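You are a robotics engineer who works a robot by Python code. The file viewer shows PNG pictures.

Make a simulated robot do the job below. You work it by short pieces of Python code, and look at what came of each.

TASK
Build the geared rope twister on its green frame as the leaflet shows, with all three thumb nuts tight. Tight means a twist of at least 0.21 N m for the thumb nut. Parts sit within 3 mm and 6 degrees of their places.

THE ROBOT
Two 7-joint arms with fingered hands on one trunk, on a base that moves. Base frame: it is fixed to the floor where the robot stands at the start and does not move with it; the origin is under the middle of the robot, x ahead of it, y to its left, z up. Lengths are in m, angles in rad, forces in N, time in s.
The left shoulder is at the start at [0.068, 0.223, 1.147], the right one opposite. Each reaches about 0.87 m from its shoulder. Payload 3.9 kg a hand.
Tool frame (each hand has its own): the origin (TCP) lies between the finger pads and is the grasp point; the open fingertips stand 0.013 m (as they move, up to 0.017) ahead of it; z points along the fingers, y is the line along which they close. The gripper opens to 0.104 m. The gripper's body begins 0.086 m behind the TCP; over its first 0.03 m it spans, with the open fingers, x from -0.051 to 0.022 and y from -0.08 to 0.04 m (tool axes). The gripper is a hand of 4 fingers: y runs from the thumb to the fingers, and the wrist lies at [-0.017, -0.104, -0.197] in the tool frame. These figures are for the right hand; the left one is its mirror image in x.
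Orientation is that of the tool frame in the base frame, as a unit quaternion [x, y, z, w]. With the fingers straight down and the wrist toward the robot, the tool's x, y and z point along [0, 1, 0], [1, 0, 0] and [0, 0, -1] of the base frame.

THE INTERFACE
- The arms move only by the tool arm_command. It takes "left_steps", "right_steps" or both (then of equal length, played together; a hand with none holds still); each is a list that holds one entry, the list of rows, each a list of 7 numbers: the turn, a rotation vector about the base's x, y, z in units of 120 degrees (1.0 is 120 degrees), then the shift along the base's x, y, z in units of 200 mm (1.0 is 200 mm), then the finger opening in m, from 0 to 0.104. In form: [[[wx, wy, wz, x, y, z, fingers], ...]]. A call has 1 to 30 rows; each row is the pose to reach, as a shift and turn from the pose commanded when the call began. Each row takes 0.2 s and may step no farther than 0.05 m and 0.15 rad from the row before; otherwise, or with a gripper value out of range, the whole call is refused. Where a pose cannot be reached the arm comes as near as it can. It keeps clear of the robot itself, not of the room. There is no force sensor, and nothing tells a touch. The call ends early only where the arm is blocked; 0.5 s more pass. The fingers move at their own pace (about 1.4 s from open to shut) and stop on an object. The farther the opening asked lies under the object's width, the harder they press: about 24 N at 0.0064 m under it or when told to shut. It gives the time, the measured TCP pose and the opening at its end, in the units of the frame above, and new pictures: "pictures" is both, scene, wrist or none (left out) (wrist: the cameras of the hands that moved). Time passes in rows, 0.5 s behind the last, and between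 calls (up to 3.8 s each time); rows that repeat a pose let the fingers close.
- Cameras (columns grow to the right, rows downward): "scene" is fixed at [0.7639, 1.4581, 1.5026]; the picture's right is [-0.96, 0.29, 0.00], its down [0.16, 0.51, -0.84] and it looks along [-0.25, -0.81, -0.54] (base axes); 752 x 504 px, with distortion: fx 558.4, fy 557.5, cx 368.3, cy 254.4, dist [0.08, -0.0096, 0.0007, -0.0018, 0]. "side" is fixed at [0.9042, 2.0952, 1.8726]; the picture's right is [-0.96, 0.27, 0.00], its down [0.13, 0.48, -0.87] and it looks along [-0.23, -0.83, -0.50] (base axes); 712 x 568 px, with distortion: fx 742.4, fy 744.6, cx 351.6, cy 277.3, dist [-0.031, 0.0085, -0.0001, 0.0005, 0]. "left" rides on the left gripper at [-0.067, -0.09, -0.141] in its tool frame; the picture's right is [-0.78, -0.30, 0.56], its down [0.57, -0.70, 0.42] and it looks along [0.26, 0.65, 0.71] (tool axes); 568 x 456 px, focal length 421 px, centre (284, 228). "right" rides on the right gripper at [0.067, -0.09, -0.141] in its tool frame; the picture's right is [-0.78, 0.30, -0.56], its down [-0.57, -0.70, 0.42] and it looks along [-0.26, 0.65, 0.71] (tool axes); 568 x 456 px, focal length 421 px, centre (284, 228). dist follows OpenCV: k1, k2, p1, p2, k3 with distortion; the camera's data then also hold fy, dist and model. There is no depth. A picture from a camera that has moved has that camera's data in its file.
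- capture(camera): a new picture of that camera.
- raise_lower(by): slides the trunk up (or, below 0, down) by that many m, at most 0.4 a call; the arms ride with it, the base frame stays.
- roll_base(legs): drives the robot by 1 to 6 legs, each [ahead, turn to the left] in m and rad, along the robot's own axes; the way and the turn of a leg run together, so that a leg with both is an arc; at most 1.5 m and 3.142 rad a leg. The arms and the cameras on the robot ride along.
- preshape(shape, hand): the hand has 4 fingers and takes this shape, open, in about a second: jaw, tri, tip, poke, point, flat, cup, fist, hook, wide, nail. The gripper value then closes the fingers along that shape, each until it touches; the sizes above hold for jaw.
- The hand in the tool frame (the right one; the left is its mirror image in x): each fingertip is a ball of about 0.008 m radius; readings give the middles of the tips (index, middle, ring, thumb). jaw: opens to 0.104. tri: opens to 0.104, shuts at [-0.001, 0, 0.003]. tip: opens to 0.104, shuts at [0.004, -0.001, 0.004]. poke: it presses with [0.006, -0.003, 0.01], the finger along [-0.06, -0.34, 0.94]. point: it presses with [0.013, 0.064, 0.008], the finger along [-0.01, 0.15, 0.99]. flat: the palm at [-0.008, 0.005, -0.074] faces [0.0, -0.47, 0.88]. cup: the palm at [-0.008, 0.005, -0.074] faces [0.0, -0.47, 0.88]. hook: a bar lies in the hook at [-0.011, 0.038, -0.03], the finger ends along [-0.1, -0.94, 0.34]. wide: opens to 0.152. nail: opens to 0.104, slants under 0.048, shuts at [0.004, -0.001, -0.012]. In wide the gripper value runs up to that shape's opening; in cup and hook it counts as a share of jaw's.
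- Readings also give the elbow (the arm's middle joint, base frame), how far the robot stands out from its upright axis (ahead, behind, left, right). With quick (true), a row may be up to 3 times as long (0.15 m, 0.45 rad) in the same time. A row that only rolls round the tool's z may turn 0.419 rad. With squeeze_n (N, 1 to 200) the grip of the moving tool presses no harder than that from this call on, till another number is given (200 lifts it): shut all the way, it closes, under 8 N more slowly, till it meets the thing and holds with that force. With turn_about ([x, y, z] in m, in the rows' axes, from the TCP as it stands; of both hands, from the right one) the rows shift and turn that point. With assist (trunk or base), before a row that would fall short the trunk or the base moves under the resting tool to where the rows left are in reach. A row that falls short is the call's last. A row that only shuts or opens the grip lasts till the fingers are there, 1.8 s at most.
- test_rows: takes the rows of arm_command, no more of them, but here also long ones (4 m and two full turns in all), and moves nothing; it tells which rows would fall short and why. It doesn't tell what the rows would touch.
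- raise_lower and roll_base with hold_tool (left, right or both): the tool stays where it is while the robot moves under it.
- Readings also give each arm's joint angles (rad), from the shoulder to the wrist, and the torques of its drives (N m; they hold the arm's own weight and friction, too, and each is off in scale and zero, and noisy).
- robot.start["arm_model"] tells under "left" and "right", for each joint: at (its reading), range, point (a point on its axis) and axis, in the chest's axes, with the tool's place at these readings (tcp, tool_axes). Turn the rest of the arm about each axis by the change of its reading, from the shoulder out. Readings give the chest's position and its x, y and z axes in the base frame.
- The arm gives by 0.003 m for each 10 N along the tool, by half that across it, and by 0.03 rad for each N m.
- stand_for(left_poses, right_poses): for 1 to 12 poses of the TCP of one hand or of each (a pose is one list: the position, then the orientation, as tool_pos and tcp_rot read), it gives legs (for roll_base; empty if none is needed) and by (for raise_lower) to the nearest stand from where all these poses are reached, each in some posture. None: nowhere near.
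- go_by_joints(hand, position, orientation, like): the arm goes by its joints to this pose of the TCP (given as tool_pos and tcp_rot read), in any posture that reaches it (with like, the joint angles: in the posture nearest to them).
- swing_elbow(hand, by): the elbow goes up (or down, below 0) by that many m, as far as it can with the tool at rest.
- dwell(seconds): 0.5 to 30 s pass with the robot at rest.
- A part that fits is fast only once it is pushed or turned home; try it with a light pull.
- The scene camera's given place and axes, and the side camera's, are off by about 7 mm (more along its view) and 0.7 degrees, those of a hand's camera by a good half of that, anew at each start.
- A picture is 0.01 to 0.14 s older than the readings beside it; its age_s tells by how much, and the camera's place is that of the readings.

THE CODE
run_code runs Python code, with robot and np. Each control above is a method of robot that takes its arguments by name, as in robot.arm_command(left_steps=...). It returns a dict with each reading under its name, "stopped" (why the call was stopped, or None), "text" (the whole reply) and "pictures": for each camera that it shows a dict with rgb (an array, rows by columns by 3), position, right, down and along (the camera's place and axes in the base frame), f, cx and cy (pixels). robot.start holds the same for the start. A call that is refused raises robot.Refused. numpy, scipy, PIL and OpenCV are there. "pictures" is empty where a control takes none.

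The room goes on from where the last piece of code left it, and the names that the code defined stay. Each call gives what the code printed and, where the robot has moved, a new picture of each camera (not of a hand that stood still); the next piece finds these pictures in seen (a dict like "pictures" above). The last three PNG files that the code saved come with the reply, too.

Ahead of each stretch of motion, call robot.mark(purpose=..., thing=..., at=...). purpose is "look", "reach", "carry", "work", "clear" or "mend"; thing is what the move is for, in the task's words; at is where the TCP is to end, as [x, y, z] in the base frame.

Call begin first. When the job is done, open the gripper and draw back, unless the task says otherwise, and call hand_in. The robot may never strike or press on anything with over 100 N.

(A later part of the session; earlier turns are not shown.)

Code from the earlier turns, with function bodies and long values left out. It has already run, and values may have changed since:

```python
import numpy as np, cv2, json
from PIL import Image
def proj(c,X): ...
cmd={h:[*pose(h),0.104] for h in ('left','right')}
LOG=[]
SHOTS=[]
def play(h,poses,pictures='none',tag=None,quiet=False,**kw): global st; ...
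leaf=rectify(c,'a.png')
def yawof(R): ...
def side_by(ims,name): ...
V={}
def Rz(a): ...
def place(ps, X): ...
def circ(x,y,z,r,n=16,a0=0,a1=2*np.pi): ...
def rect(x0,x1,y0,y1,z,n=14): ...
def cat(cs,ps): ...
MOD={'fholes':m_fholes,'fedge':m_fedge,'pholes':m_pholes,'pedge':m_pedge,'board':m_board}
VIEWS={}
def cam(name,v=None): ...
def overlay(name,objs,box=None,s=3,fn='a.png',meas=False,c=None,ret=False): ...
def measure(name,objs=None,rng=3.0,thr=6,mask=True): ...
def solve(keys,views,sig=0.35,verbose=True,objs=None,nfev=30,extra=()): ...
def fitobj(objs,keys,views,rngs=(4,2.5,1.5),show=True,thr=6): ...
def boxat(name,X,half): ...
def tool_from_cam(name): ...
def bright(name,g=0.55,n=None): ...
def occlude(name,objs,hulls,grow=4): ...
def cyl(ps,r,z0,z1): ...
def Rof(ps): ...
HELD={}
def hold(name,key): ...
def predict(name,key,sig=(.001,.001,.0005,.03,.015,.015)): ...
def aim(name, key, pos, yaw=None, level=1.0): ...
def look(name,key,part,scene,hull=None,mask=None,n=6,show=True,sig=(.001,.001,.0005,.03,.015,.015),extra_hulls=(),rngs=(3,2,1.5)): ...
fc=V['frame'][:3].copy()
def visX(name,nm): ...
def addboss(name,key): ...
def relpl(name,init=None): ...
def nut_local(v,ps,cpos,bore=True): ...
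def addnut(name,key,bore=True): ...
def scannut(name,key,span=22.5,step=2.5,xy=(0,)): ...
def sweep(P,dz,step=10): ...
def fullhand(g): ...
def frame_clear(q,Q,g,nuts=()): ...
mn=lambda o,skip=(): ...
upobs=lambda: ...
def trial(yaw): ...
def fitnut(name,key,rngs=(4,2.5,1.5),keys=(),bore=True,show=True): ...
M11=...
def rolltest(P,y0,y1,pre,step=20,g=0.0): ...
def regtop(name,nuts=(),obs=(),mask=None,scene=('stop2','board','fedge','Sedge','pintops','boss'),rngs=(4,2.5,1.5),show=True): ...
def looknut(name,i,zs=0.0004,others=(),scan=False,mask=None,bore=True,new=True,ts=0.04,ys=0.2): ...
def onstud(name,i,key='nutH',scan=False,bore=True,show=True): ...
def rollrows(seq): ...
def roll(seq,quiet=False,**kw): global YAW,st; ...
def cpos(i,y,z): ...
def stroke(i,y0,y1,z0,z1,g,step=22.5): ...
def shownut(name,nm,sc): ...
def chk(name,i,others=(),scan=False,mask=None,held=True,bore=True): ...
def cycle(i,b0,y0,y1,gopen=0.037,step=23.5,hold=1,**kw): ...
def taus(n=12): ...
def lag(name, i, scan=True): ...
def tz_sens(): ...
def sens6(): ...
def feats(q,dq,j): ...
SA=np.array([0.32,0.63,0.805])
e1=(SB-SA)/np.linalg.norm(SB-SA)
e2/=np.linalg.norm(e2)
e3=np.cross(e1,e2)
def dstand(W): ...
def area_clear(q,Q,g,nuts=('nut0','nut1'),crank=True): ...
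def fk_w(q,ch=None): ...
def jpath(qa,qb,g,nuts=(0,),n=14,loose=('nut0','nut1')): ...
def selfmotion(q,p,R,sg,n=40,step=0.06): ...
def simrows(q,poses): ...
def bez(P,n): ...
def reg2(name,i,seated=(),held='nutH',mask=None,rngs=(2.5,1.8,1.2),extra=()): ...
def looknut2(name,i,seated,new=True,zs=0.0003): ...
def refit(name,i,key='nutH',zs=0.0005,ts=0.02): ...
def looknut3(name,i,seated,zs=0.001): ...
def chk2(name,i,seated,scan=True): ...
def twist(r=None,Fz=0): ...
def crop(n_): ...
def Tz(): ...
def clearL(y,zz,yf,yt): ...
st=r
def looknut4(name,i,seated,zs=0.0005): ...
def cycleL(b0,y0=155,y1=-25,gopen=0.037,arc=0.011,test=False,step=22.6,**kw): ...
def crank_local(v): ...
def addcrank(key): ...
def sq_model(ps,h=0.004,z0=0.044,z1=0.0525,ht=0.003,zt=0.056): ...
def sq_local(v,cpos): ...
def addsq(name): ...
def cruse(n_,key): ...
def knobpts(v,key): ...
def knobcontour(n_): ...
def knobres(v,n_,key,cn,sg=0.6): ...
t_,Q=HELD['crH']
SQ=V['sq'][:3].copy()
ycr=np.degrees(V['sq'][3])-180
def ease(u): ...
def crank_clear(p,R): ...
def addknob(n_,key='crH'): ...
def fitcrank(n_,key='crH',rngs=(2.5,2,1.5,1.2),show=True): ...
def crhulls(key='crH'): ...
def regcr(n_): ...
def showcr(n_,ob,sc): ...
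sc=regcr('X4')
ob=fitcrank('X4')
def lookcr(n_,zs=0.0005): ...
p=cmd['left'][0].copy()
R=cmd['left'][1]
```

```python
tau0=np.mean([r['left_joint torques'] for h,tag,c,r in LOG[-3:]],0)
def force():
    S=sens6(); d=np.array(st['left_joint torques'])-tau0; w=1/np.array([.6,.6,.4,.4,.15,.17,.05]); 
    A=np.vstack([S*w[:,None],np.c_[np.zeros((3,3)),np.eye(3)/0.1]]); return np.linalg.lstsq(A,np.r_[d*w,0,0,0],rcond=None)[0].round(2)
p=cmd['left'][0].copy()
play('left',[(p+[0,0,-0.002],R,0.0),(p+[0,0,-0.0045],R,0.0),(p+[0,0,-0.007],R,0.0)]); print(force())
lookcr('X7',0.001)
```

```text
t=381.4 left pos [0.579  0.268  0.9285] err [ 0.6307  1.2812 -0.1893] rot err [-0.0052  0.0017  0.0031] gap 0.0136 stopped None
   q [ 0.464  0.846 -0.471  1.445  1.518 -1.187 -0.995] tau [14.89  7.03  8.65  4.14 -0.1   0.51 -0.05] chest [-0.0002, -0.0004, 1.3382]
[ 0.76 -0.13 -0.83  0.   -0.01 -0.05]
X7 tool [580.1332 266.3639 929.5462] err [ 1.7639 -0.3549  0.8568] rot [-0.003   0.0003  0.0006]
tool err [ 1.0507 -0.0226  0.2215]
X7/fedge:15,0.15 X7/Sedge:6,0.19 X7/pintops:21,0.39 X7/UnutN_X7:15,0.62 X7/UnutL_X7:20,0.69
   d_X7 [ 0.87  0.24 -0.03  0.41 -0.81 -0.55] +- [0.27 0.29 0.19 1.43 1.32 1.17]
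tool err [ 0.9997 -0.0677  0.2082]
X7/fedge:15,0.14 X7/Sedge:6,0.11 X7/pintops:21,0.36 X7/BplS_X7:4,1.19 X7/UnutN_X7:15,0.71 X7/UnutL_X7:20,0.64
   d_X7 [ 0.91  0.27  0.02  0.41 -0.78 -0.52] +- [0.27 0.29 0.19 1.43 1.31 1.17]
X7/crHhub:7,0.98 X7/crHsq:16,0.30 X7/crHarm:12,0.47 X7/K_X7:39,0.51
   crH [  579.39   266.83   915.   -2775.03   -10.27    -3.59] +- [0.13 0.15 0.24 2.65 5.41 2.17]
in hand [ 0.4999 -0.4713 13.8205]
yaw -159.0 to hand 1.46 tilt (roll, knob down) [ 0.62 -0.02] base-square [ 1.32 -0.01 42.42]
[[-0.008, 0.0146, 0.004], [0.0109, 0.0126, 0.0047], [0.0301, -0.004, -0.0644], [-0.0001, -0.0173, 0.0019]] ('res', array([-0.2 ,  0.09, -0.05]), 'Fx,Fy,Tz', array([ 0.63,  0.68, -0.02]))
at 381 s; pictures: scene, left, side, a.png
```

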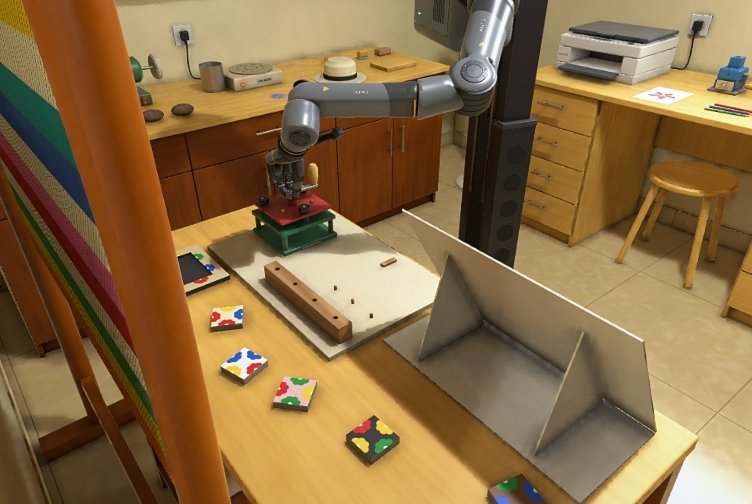

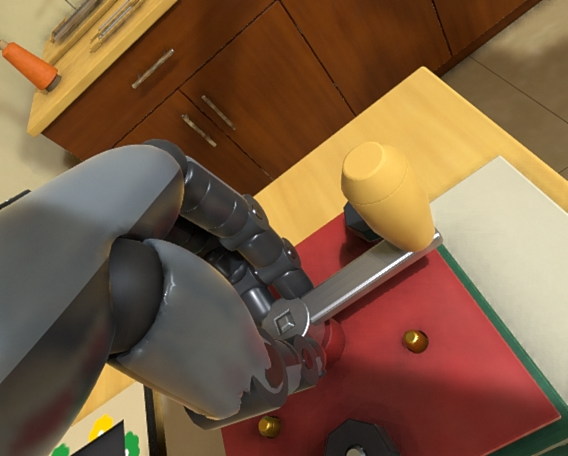

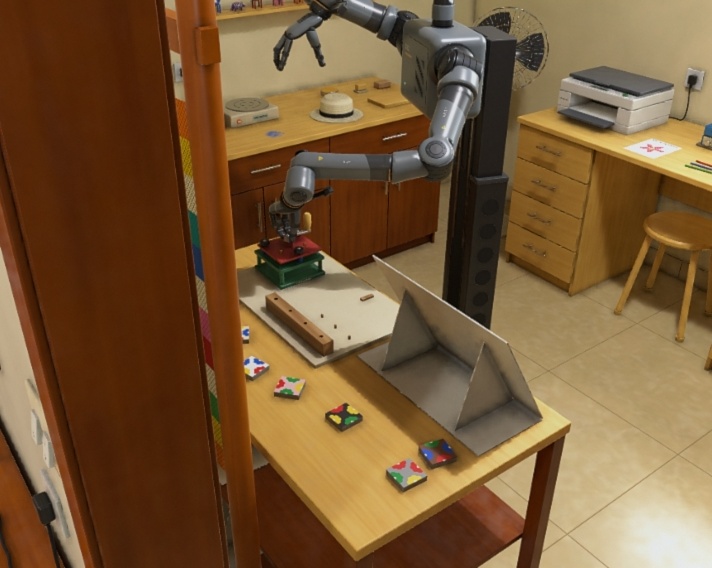

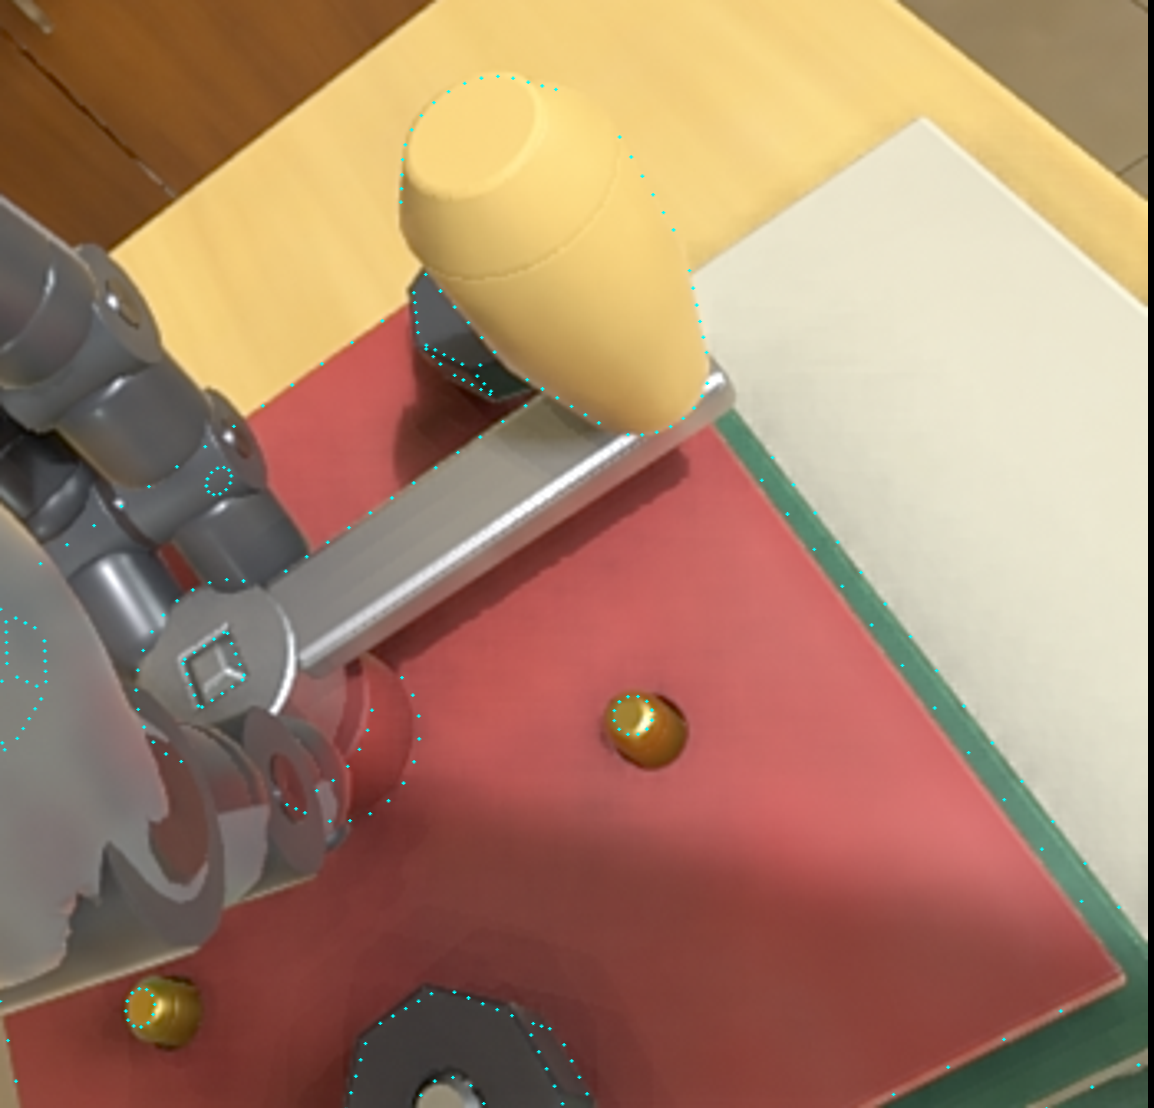

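```python
robot.mark(purpose='work',thing='crank',at=[float(x) for x in fc+[0,0,0.0535]])
p=cmd['left'][0].copy()+[-0.0003,0,0]
play('left',[(p+[0,0,-0.002],R,0.0),(p+[0,0,-0.004],R,0.0),(p+[0,0,-0.006],R,0.0)]); print(force())
lookcr('X8',0.001)
```

```text
t=382.5 left pos [0.578  0.2667 0.9283] err [-0.0693 -0.0188  5.6107] rot err [-0.0026 -0.002  -0.0008] gap 0.0137 stopped None
   q [ 0.464  0.841 -0.471  1.438  1.517 -1.182 -1.004] tau [11.96  5.83  5.94  3.04 -0.32  0.34 -0.1 ] chest [-0.0023, -0.0008, 1.3363]
[ 1.16 -1.17 -7.96  0.03  0.   -0.04]
X8 tool [579.3047 266.542  925.9017] err [ 1.2355 -0.1768  3.2123] rot [-0.0033 -0.0023  0.0008]
tool err [ 1.2605 -0.1069  3.8295]
X8/fedge:14,0.24 X8/Sedge:10,0.22 X8/pintops:22,0.77 X8/UnutN_X8:15,0.70 X8/UnutL_X8:22,0.83
   d_X8 [ 0.08 -0.12 -0.24 -1.86  1.42 -2.08] +- [0.27 0.29 0.17 1.44 1.35 1.12]
tool err [ 1.2424 -0.4628  3.672 ]
X8/fedge:15,0.22 X8/Sedge:10,0.39 X8/pintops:22,0.92 X8/BplS_X8:6,0.56 X8/UnutN_X8:13,0.93 X8/UnutL_X8:25,0.55
   d_X8 [ 0.24  0.07 -0.05 -2.03  1.68 -1.46] +- [0.26 0.29 0.17 1.45 1.32 1.13]
X8/crHhub:5,0.50 X8/crHsq:20,0.19 X8/crHarm:10,0.50 X8/K_X8:38,0.30
   crH [  579.29   266.48   912.83 -2775.53   -16.2      0.78] +- [0.13 0.13 0.2  2.52 5.27 2.04]
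in hand [ 0.3871 -0.5546 13.2329]
yaw -159.03 to hand 1.47 tilt (roll, knob down) [ 0.85 -0.37] base-square [ 1.22 -0.35 40.25]
[[-0.0088, 0.015, 0.0032], [0.0106, 0.0129, 0.0033], [0.0301, -0.004, -0.0644], [-0.0001, -0.0173, 0.0019]] ('res', array([-0.42, -0.08, -0.1 ]), 'Fx,Fy,Tz', array([ 0.2 ,  1.86, -0.07]))
at 382 s; pictures: scene, side, a.png
```

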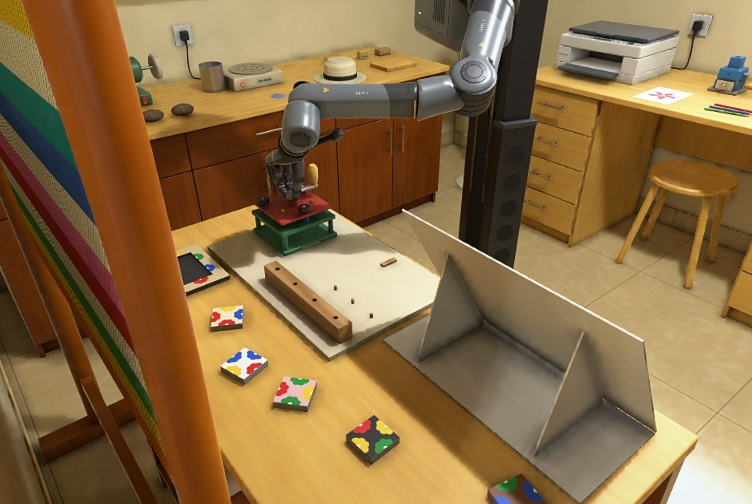

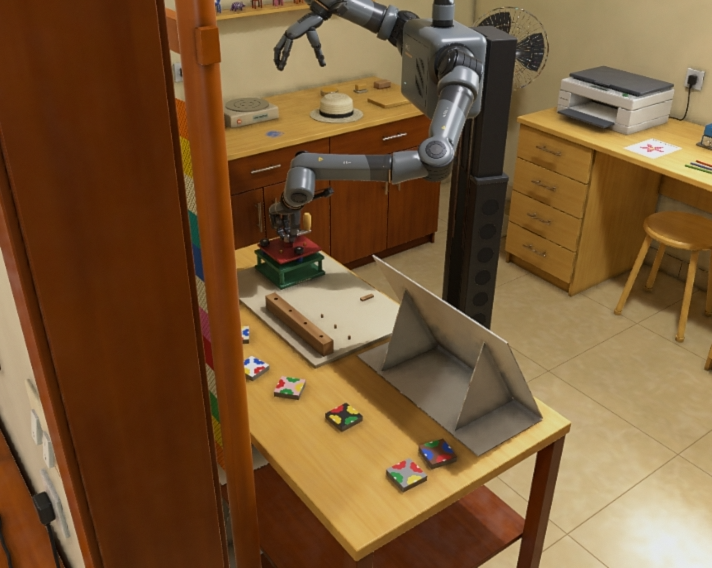

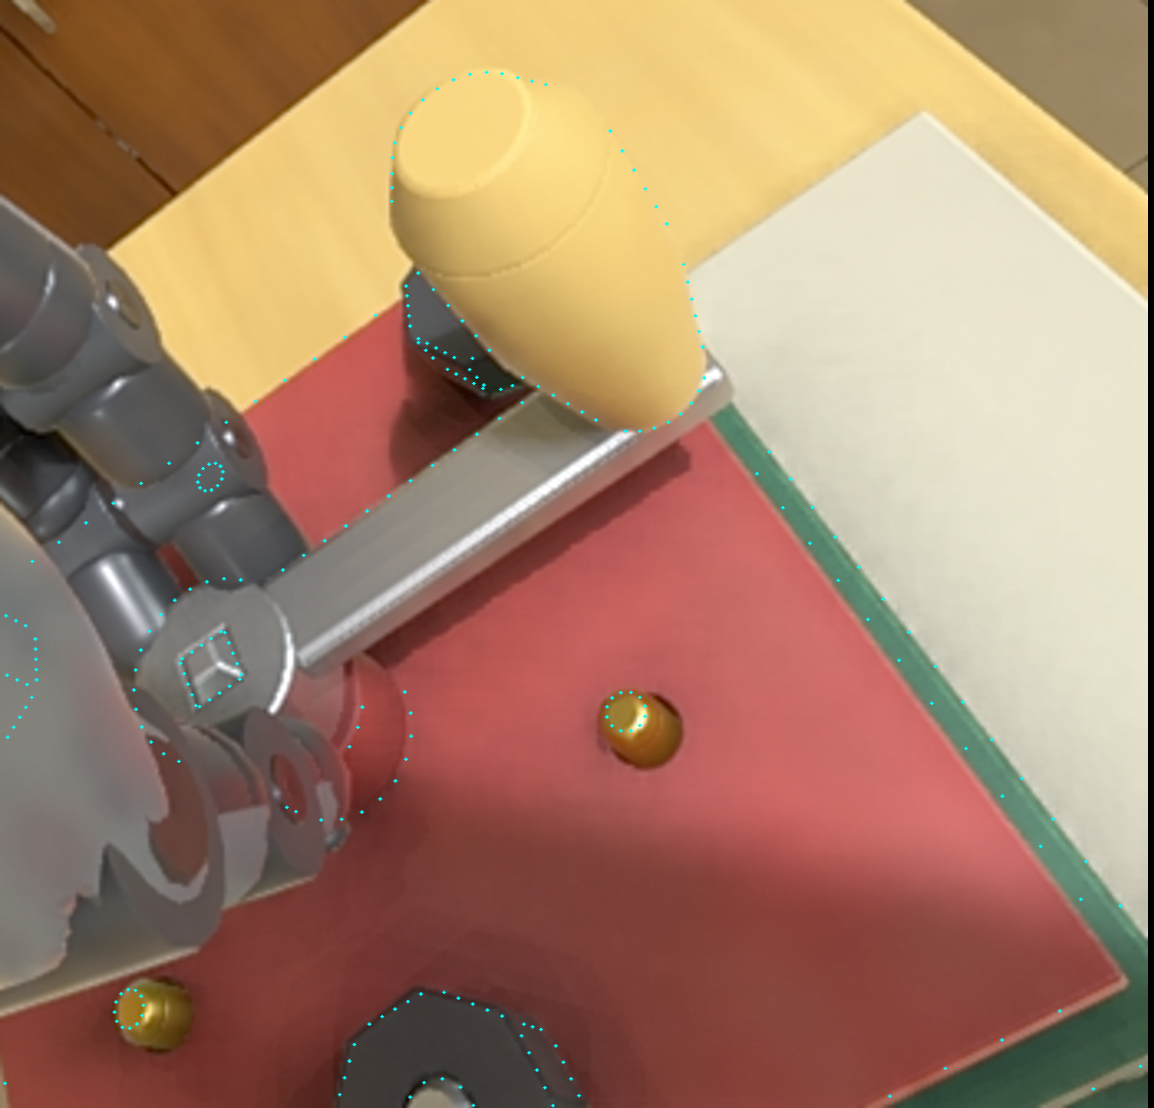

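```python
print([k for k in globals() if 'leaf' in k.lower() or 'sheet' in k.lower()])
ctr=SA+e1*0.15+e2*0.22; out=[]
for s_ in SHOTS:
    c=s_['pic']; u=proj(c,ctr)[0]; d=(ctr-np.array(c['position']))@np.array(c['along'])
    if d>0 and 0<u[0]<568 and 0<u[1]<456: out.append((s_['tag'],s_['h'],u.round(),round(d,2),round(float(e3@(np.array(c['position'])-ctr)),2)))
print(out)
for k,c in robot.start['pictures'].items(): print(k,proj(c,ctr)[0].round(),round(float(e3@(np.array(c['position'])-ctr)),2))
import os; print([f for f in os.listdir('.') if f.endswith('.png')])
ims=[]
for n_ in ('W1','U3','X4'):
    X=[place(np.r_[SQ,0],circ(0,0,z_,0.005,40)[0]) for z_ in (0.0385,0.041)]
    ims.append(overlay(n_,X,boxat(n_,fc+[0,0,0.042],22),12,ret=True,c=bright(n_,0.7)))
side_by(ims,'b.png')
```

```text
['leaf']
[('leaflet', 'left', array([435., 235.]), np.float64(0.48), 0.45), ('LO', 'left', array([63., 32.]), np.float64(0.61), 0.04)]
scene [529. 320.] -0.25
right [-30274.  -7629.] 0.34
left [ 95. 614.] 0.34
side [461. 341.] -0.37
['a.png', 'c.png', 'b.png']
at 382 s; pictures: b.png
```

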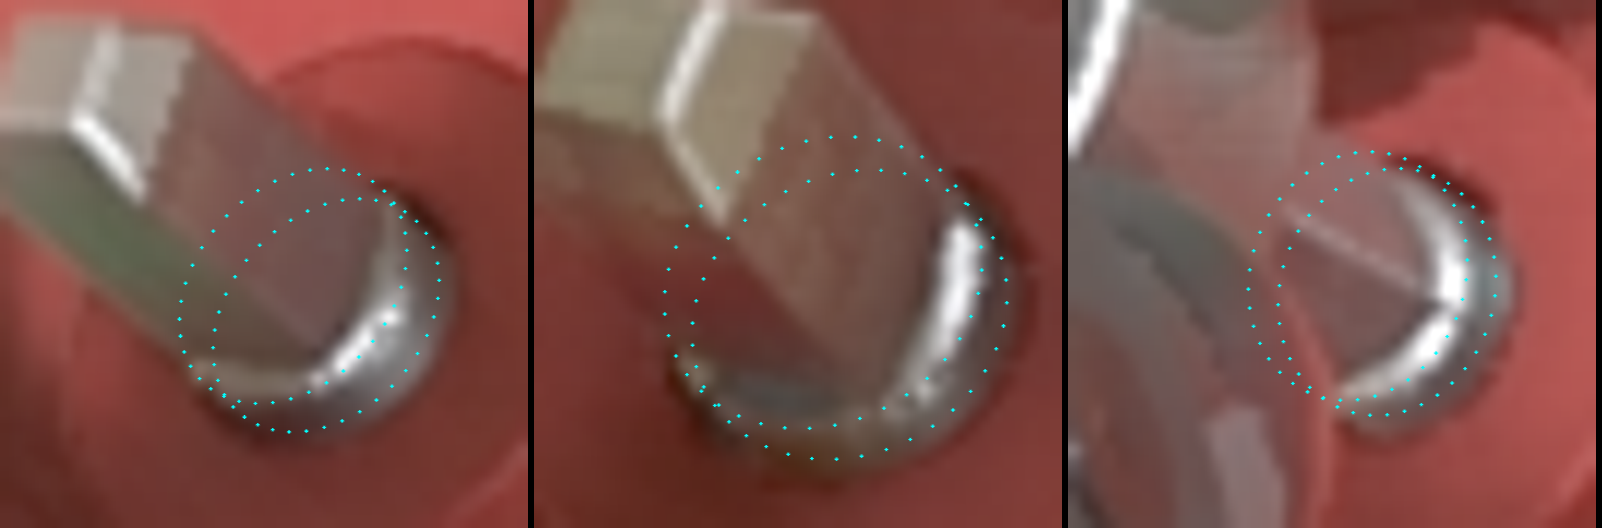

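```python
c=[s_['pic'] for s_ in SHOTS if s_['tag']=='leaflet'][0]
a_,b_=np.meshgrid(np.linspace(0.44,-0.02,1380),np.linspace(0.32,-0.01,990)); X=SA+a_.ravel()[:,None]*e2+b_.ravel()[:,None]*e1
uv=proj(c,X).astype(np.float32).reshape(990,1380,2); Image.fromarray(cv2.remap(c['rgb'],uv[...,0],uv[...,1],cv2.INTER_CUBIC)).save('a.png'); print(type(leaf))
```

```text
<class 'numpy.ndarray'>
at 382 s; pictures: a.png
```

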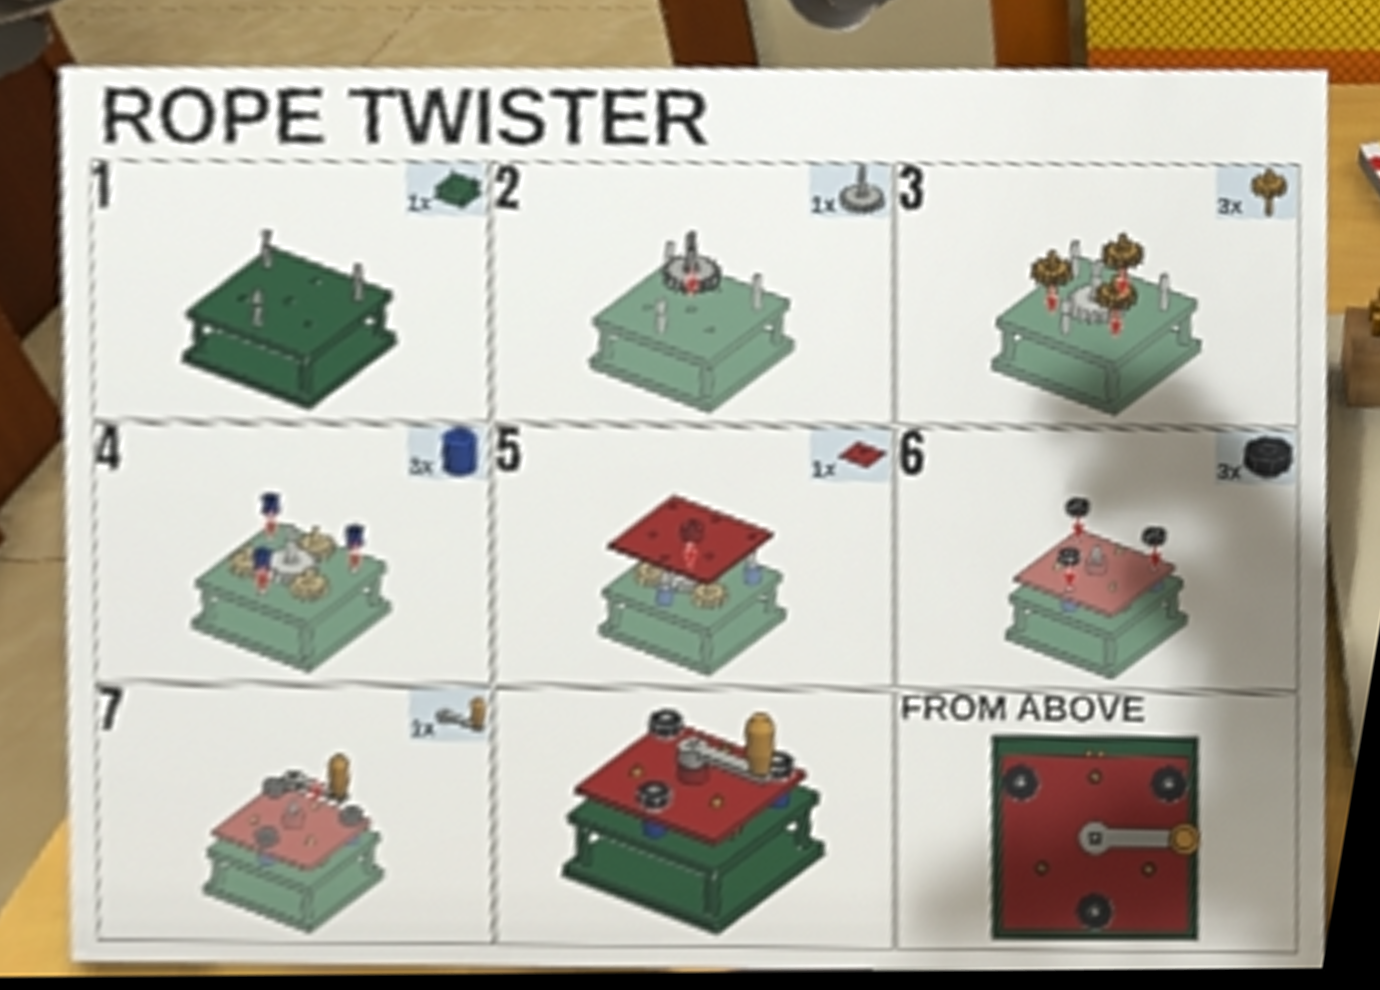

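```python
p=cmd['left'][0].copy(); print(p)
play('left',[(p+[0,0,-0.002],R,0.0),(p+[0,0,-0.004],R,0.0)]); print(force())
lookcr('X9',0.001); im9=overlay('X9',[],(250,280,350,380),6,ret=True,c=bright('X9',0.8))
play('left',[(p+[0,0,0.000],R,0.0),(p+[0,0,0.004],R,0.0),(p+[0,0,0.007],R,0.0)]); print(force())
lookcr('Y1',0.001)
side_by([overlay(n_,[],(250,280,350,380),4.5,ret=True,c=bright(n_,0.8)) for n_ in ('X7','X8','X9','Y1')],'b.png')
```

```text
[0.5781 0.2667 0.9227]
t=383.1 left pos [0.5782 0.2665 0.9279] err [ 0.1307 -0.2188  9.2107] rot err [-0.0039 -0.0062  0.0013] gap 0.0138 stopped None
   q [ 0.468  0.838 -0.473  1.431  1.515 -1.18  -1.009] tau [10.04  5.11  4.35  2.46 -0.42  0.34 -0.17] chest [-0.0013, -0.0005, 1.3374]
[  1.78  -1.97 -12.53   0.03  -0.01  -0.05]
X9 tool [579.8378 265.8961 926.9629] err [ 1.7686 -0.8227  8.2736] rot [-0.0034 -0.005   0.0015]
tool err [ 1.5785 -0.7537  7.3535]
X9/fedge:15,0.29 X9/Sedge:9,0.24 X9/pintops:22,0.47 X9/UnutN_X9:12,0.89 X9/UnutL_X9:16,0.51
   d_X9 [ 0.66  0.54  0.29 -0.79 -0.68 -2.65] +- [0.27 0.29 0.17 1.43 1.35 1.16]
tool err [ 1.4649 -0.6662  7.4934]
X9/fedge:14,0.25 X9/Sedge:9,0.28 X9/pintops:23,0.48 X9/BplS_X9:6,1.23 X9/UnutN_X9:12,0.94 X9/UnutL_X9:18,0.44
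   d_X9 [ 0.74  0.61  0.27 -0.76 -0.37 -2.36] +- [0.27 0.29 0.17 1.45 1.35 1.16]
X9/crHhub:6,0.41 X9/crHsq:20,0.16 X9/crHarm:10,0.57 X9/K_X9:40,0.45
   crH [  579.44   266.47   913.08 -2776.98   -14.58     2.5 ] +- [0.13 0.13 0.2  2.52 5.33 2.02]
in hand [ 0.3649 -0.6702 13.0466]
yaw -159.11 to hand 1.4 tilt (roll, knob down) [ 0.73 -0.43] base-square [ 1.37 -0.37 40.51]
[[-0.0088, 0.015, 0.0032], [0.0106, 0.0129, 0.0033], [0.0301, -0.004, -0.0644], [-0.0001, -0.0173, 0.0019]] ('res', array([-0.52, -0.08, -0.18]), 'Fx,Fy,Tz', array([ 0.44,  2.22, -0.14]))
t=384.1 left pos [0.5778 0.2668 0.9298] err [-0.2693  0.0812  0.1107] rot err [-0.0013  0.0023  0.0031] gap 0.0137 stopped None
   q [ 0.464  0.848 -0.468  1.45   1.518 -1.189 -0.993] tau [14.97  7.59  8.65  4.41  0.05  0.34  0.  ] chest [0.0001, -0.0004, 1.3374]
[-0.46  0.05  0.46 -0.   -0.01 -0.05]
Y1 tool [579.3357 265.4252 931.0363] err [ 1.2665 -1.2936  1.347 ] rot [-0.0017 -0.0005  0.0004]
tool err [ 1.0215 -0.2762  0.2002]
Y1/fedge:15,0.15 Y1/Sedge:9,0.59 Y1/pintops:19,0.20 Y1/UnutN_Y1:10,0.39 Y1/UnutL_Y1:18,0.31
   d_Y1 [ 0.73  0.91  0.48  2.03 -0.93 -0.15] +- [0.27 0.29 0.19 1.44 1.33 1.19]
tool err [ 1.0703 -0.4397  0.005 ]
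Y1/fedge:15,0.16 Y1/Sedge:9,0.49 Y1/pintops:19,0.33 Y1/BplS_Y1:4,1.13 Y1/UnutN_Y1:10,0.34 Y1/UnutL_Y1:18,0.34
   d_Y1 [ 0.79  0.91  0.54  2.01 -0.86 -0.29] +- [0.27 0.29 0.18 1.44 1.33 1.19]
Y1/crHhub:7,0.43 Y1/crHsq:17,0.24 Y1/crHarm:12,0.68 Y1/K_Y1:38,0.40
   crH [  579.16   266.57   915.66 -2779.86    -0.07    -4.53] +- [0.13 0.14 0.23 2.55 5.6  2.03]
in hand [ 0.5378 -0.5809 13.954 ]
yaw -159.27 to hand 1.14 tilt (roll, knob down) [0.1  0.24] base-square [ 1.09 -0.26 43.08]
[[-0.0088, 0.015, 0.0032], [0.0106, 0.0129, 0.0033], [0.0301, -0.004, -0.0644], [-0.0001, -0.0173, 0.0019]] ('res', array([-0.05, -0.08, -0.  ]), 'Fx,Fy,Tz', array([-0.29,  0.31, -0.01]))
at 384 s; pictures: scene, left, side, a.png, b.png
```

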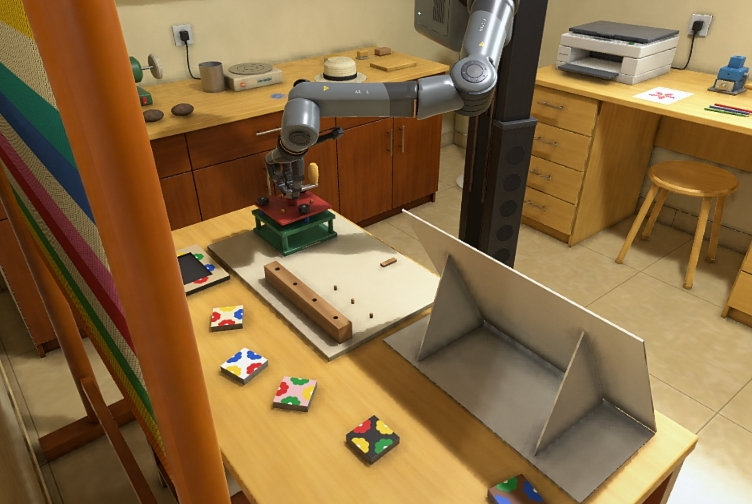

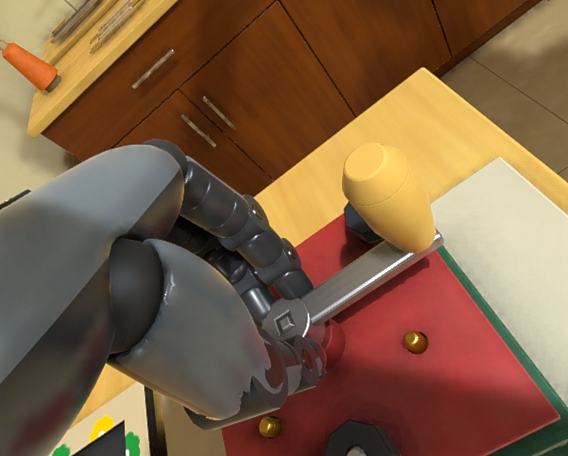

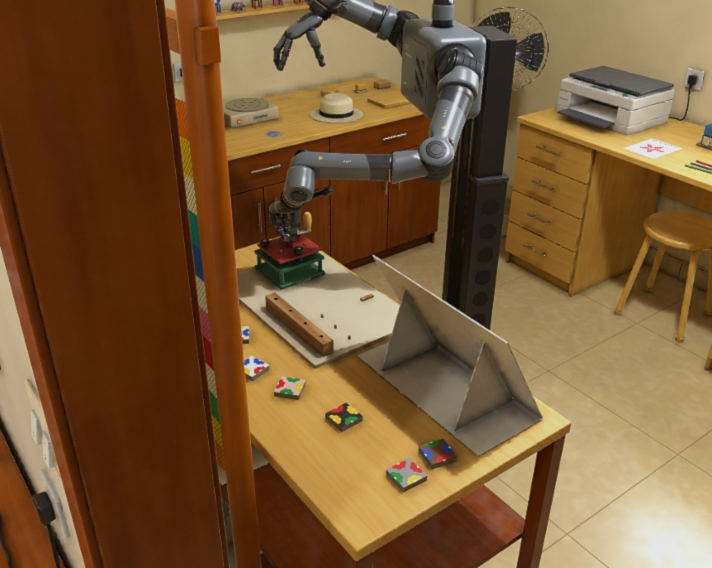

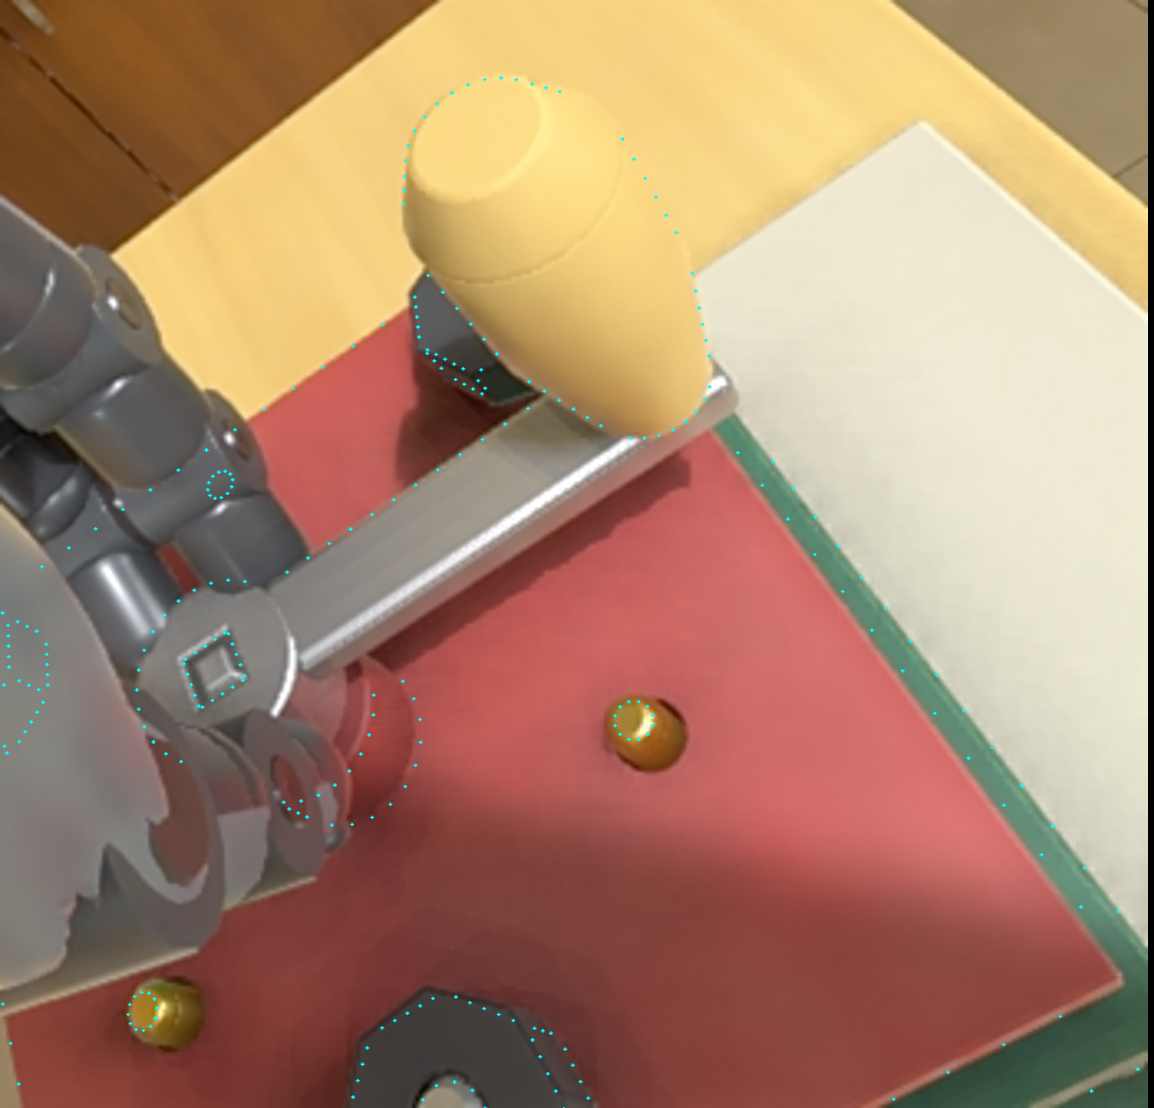

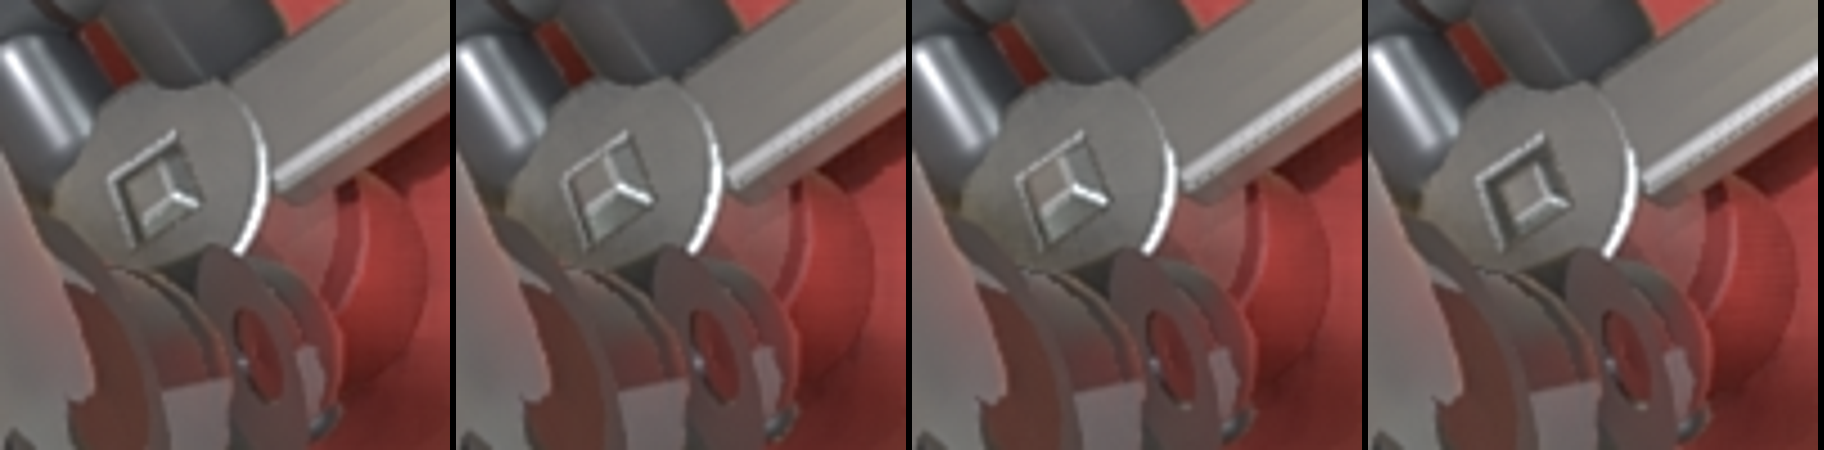

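```python
ims=[]
for n_ in ('W1','V9','U3','T9'):
    h=V['sqd'][0]; X=[place(V['sq'],np.vstack([c_[0] for c_ in rect(-h,h,-h,h,z_,7)])) for z_ in (0.0408,V['sqd'][1])]
    ims.append(overlay(n_,X,boxat(n_,fc+[0,0,0.047],22),10,ret=True,c=bright(n_,0.6)))
side_by(ims,'a.png')
ims=[]
for n_ in ('X9','X8'):
    predict(n_,'crH',(.0015,.0015,.001,.1,.06,.06)); fitcrank(n_,show=False); hh=V['cdim'][1]; ht=V['sqd'][2]
    for dz in (0.0015,0.003):
        X=place(V['crH'],np.vstack([c_[0] for c_ in rect(-ht,ht,-ht,ht,hh+dz,5)]))
        ims.append(overlay(n_,[X,'crHsq'],boxat(n_,place(V['crH'],[[0,0,hh]])[0],18),12,ret=True,c=bright(n_,0.9)))
side_by(ims,'b.png')
```

```text
in hand [ 0.4014 -0.5568 13.1862]
yaw -159.18 to hand 1.33 tilt (roll, knob down) [ 0.84 -0.51] base-square [ 1.44 -0.47 40.37]
in hand [ 0.3524 -0.577  13.1809]
yaw -159.04 to hand 1.46 tilt (roll, knob down) [ 0.91 -0.41] base-square [ 1.18 -0.34 40.31]
at 384 s; pictures: a.png, b.png
```

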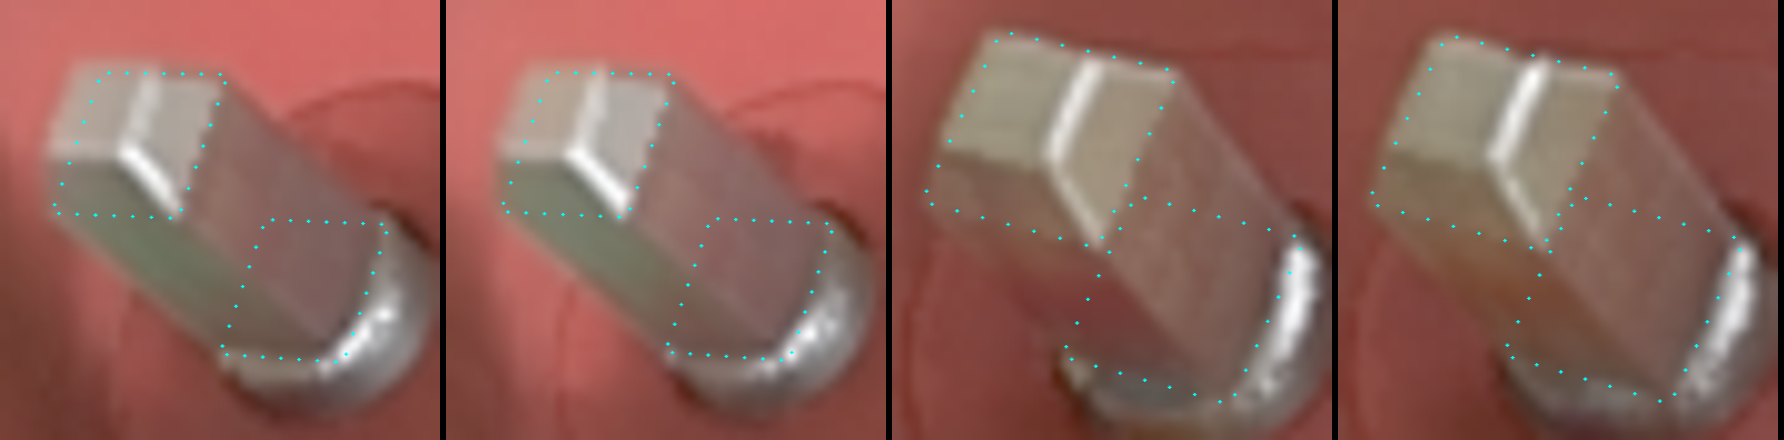

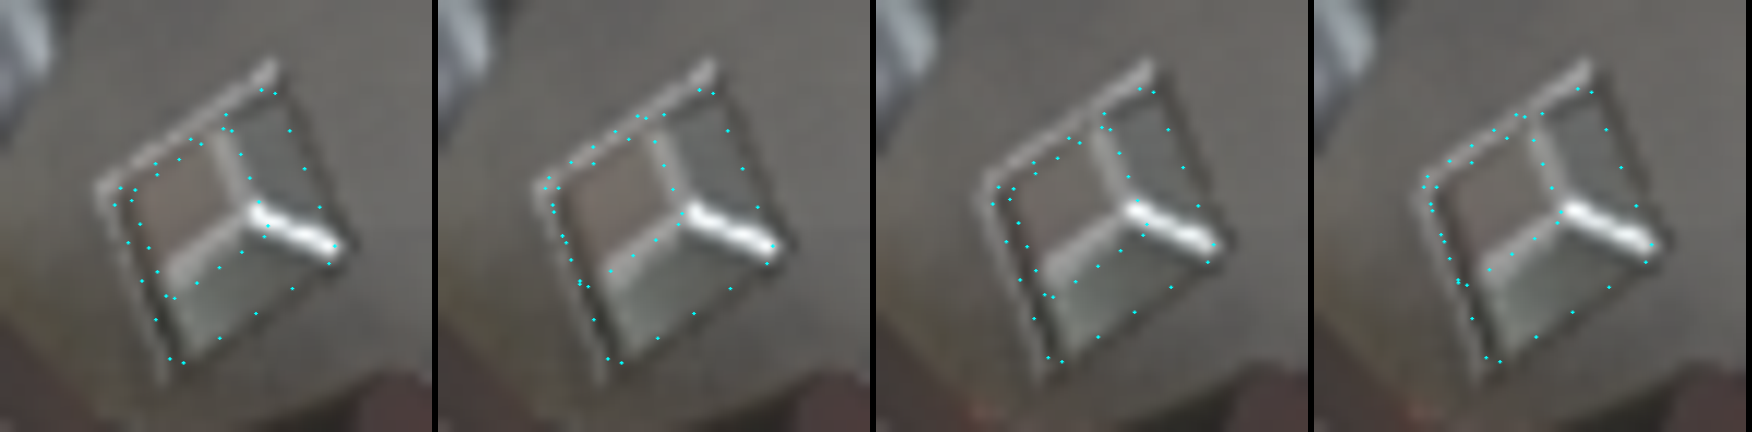

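```python
p=cmd['left'][0].copy()+[-0.0003,0.0003,0]
play('left',[(np.r_[p[:2],z_],R,0.0) for z_ in (0.9265,0.9225,0.9185,0.9150,0.9125)]); print(force())
lookcr('Y2',0.001)
if -force()[2]<25 and HELD['crH'][0][2]>0.0115:
    play('left',[(np.r_[p[:2],z_],R,0.0) for z_ in (0.9095,0.9065)]); print(force())
    lookcr('Y3',0.001)
side_by([overlay(n_,[],(250,280,350,380),4.5,ret=True,c=bright(n_,0.8)) for n_ in ('X9','Y2','Y3') if n_ in VIEWS],'b.png')
```

```text
t=385.5 left pos [0.578  0.2674 0.9244] err [ 0.2307  0.3812 11.9   ] rot err [-0.0051 -0.0105  0.0033] gap 0.0142 stopped None
   q [ 0.466  0.834 -0.469  1.424  1.515 -1.178 -1.018] tau [ 5.94  4.43  1.49  0.44 -1.02  0.07 -0.24] chest [-0.0044, -0.0016, 1.3374]
[  2.24  -1.6  -21.2    0.05   0.01  -0.02]
Y2 tool [579.182  267.4878 925.8484] err [ 1.4128  0.469  13.3484] rot [-0.0035 -0.0124  0.0004]
tool err [ 1.7498  0.0938 13.1603]
Y2/fedge:14,0.29 Y2/Sedge:11,0.24 Y2/pintops:23,0.70 Y2/UnutN_Y2:12,1.01 Y2/UnutL_Y2:20,0.77
   d_Y2 [ 0.12 -0.14  0.72 -1.83  1.15 -1.15] +- [0.27 0.29 0.17 1.42 1.35 1.18]
tool err [ 1.7414 -0.3562 13.0831]
Y2/fedge:14,0.26 Y2/Sedge:10,0.17 Y2/pintops:22,0.69 Y2/BplS_Y2:3,0.97 Y2/UnutN_Y2:13,1.23 Y2/UnutL_Y2:20,0.77
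   d_Y2 [ 0.09 -0.18  0.69 -1.58  1.17 -0.96] +- [0.27 0.29 0.17 1.42 1.35 1.18]
Y2/crHhub:8,0.49 Y2/crHsq:19,0.29 Y2/crHarm:10,0.58 Y2/K_Y2:42,0.55
   crH [  579.28   267.12   913.22 -2775.68   -15.02     3.94] +- [0.14 0.14 0.21 2.81 5.57 2.04]
in hand [ 0.1454 -0.8532 12.3694]
yaw -159.03 to hand 1.48 tilt (roll, knob down) [ 0.72 -0.52] base-square [ 1.22  0.29 40.64]
[[-0.0073, 0.0131, 0.003], [0.0106, 0.0129, 0.0033], [0.0301, -0.004, -0.0644], [-0.0001, -0.0173, 0.0019]] ('res', array([-1.13, -0.34, -0.25]), 'Fx,Fy,Tz', array([-0.18,  5.22, -0.16]))
t=386.4 left pos [0.5804 0.2715 0.9211] err [ 2.6307  4.4812 14.6   ] rot err [-0.0055 -0.0085  0.0033] gap 0.0132 stopped None
   q [ 0.471  0.827 -0.469  1.4    1.518 -1.18  -1.035] tau [ 4.51 -0.48 -1.34  2.59  0.26  0.25 -0.31] chest [-0.0036, -0.0009, 1.3378]
[  2.54  -9.3  -26.48   0.09  -0.08  -0.14]
Y3 tool [580.1975 271.942  920.2627] err [ 2.4282  4.9232 13.7627] rot [-0.014  -0.0027  0.0028]
tool err [ 1.6848  6.3468 14.5646]
Y3/fedge:19,0.10 Y3/Sedge:22,0.25 Y3/pintops:11,0.21 Y3/UnutN_Y3:6,0.79 Y3/UnutL_Y3:37,0.75
   d_Y3 [ 0.02  0.6  -1.86  0.5  -0.45 -0.11] +- [0.25 0.27 0.2  1.43 1.37 1.15]
tool err [ 1.6924  6.5403 14.7013]
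Y3/fedge:19,0.09 Y3/Sedge:21,0.20 Y3/pintops:11,0.26 Y3/BplS_Y3:4,0.15 Y3/UnutN_Y3:6,0.67 Y3/UnutL_Y3:35,0.72
   d_Y3 [-0.    0.61 -1.72  0.64 -0.99 -0.24] +- [0.25 0.27 0.19 1.44 1.36 1.14]
Y3/crHhub:5,0.63 Y3/crHsq:9,0.52 Y3/crHarm:10,0.72 Y3/K_Y3:30,0.58
   crH [  577.74   276.25   909.61 -2763.23     5.62    41.81] +- [0.19 0.22 0.28 4.41 6.91 4.25]
in hand [-0.3465 -3.5497 11.3512]
yaw -158.32 to hand 1.99 tilt (roll, knob down) [-1.18 -2.11] base-square [-0.32  9.42 37.03]
[[-0.0085, 0.0174, 0.0044], [0.0111, 0.0002, -0.0028], [0.0301, -0.004, -0.0644], [-0.0038, -0.008, 0.0002]] ('res', array([ 0.14, -0.15, -0.32]), 'Fx,Fy,Tz', array([ 0.21, -0.75, -0.42]))
at 387 s; pictures: scene, right, left, side, a.png, b.png
```

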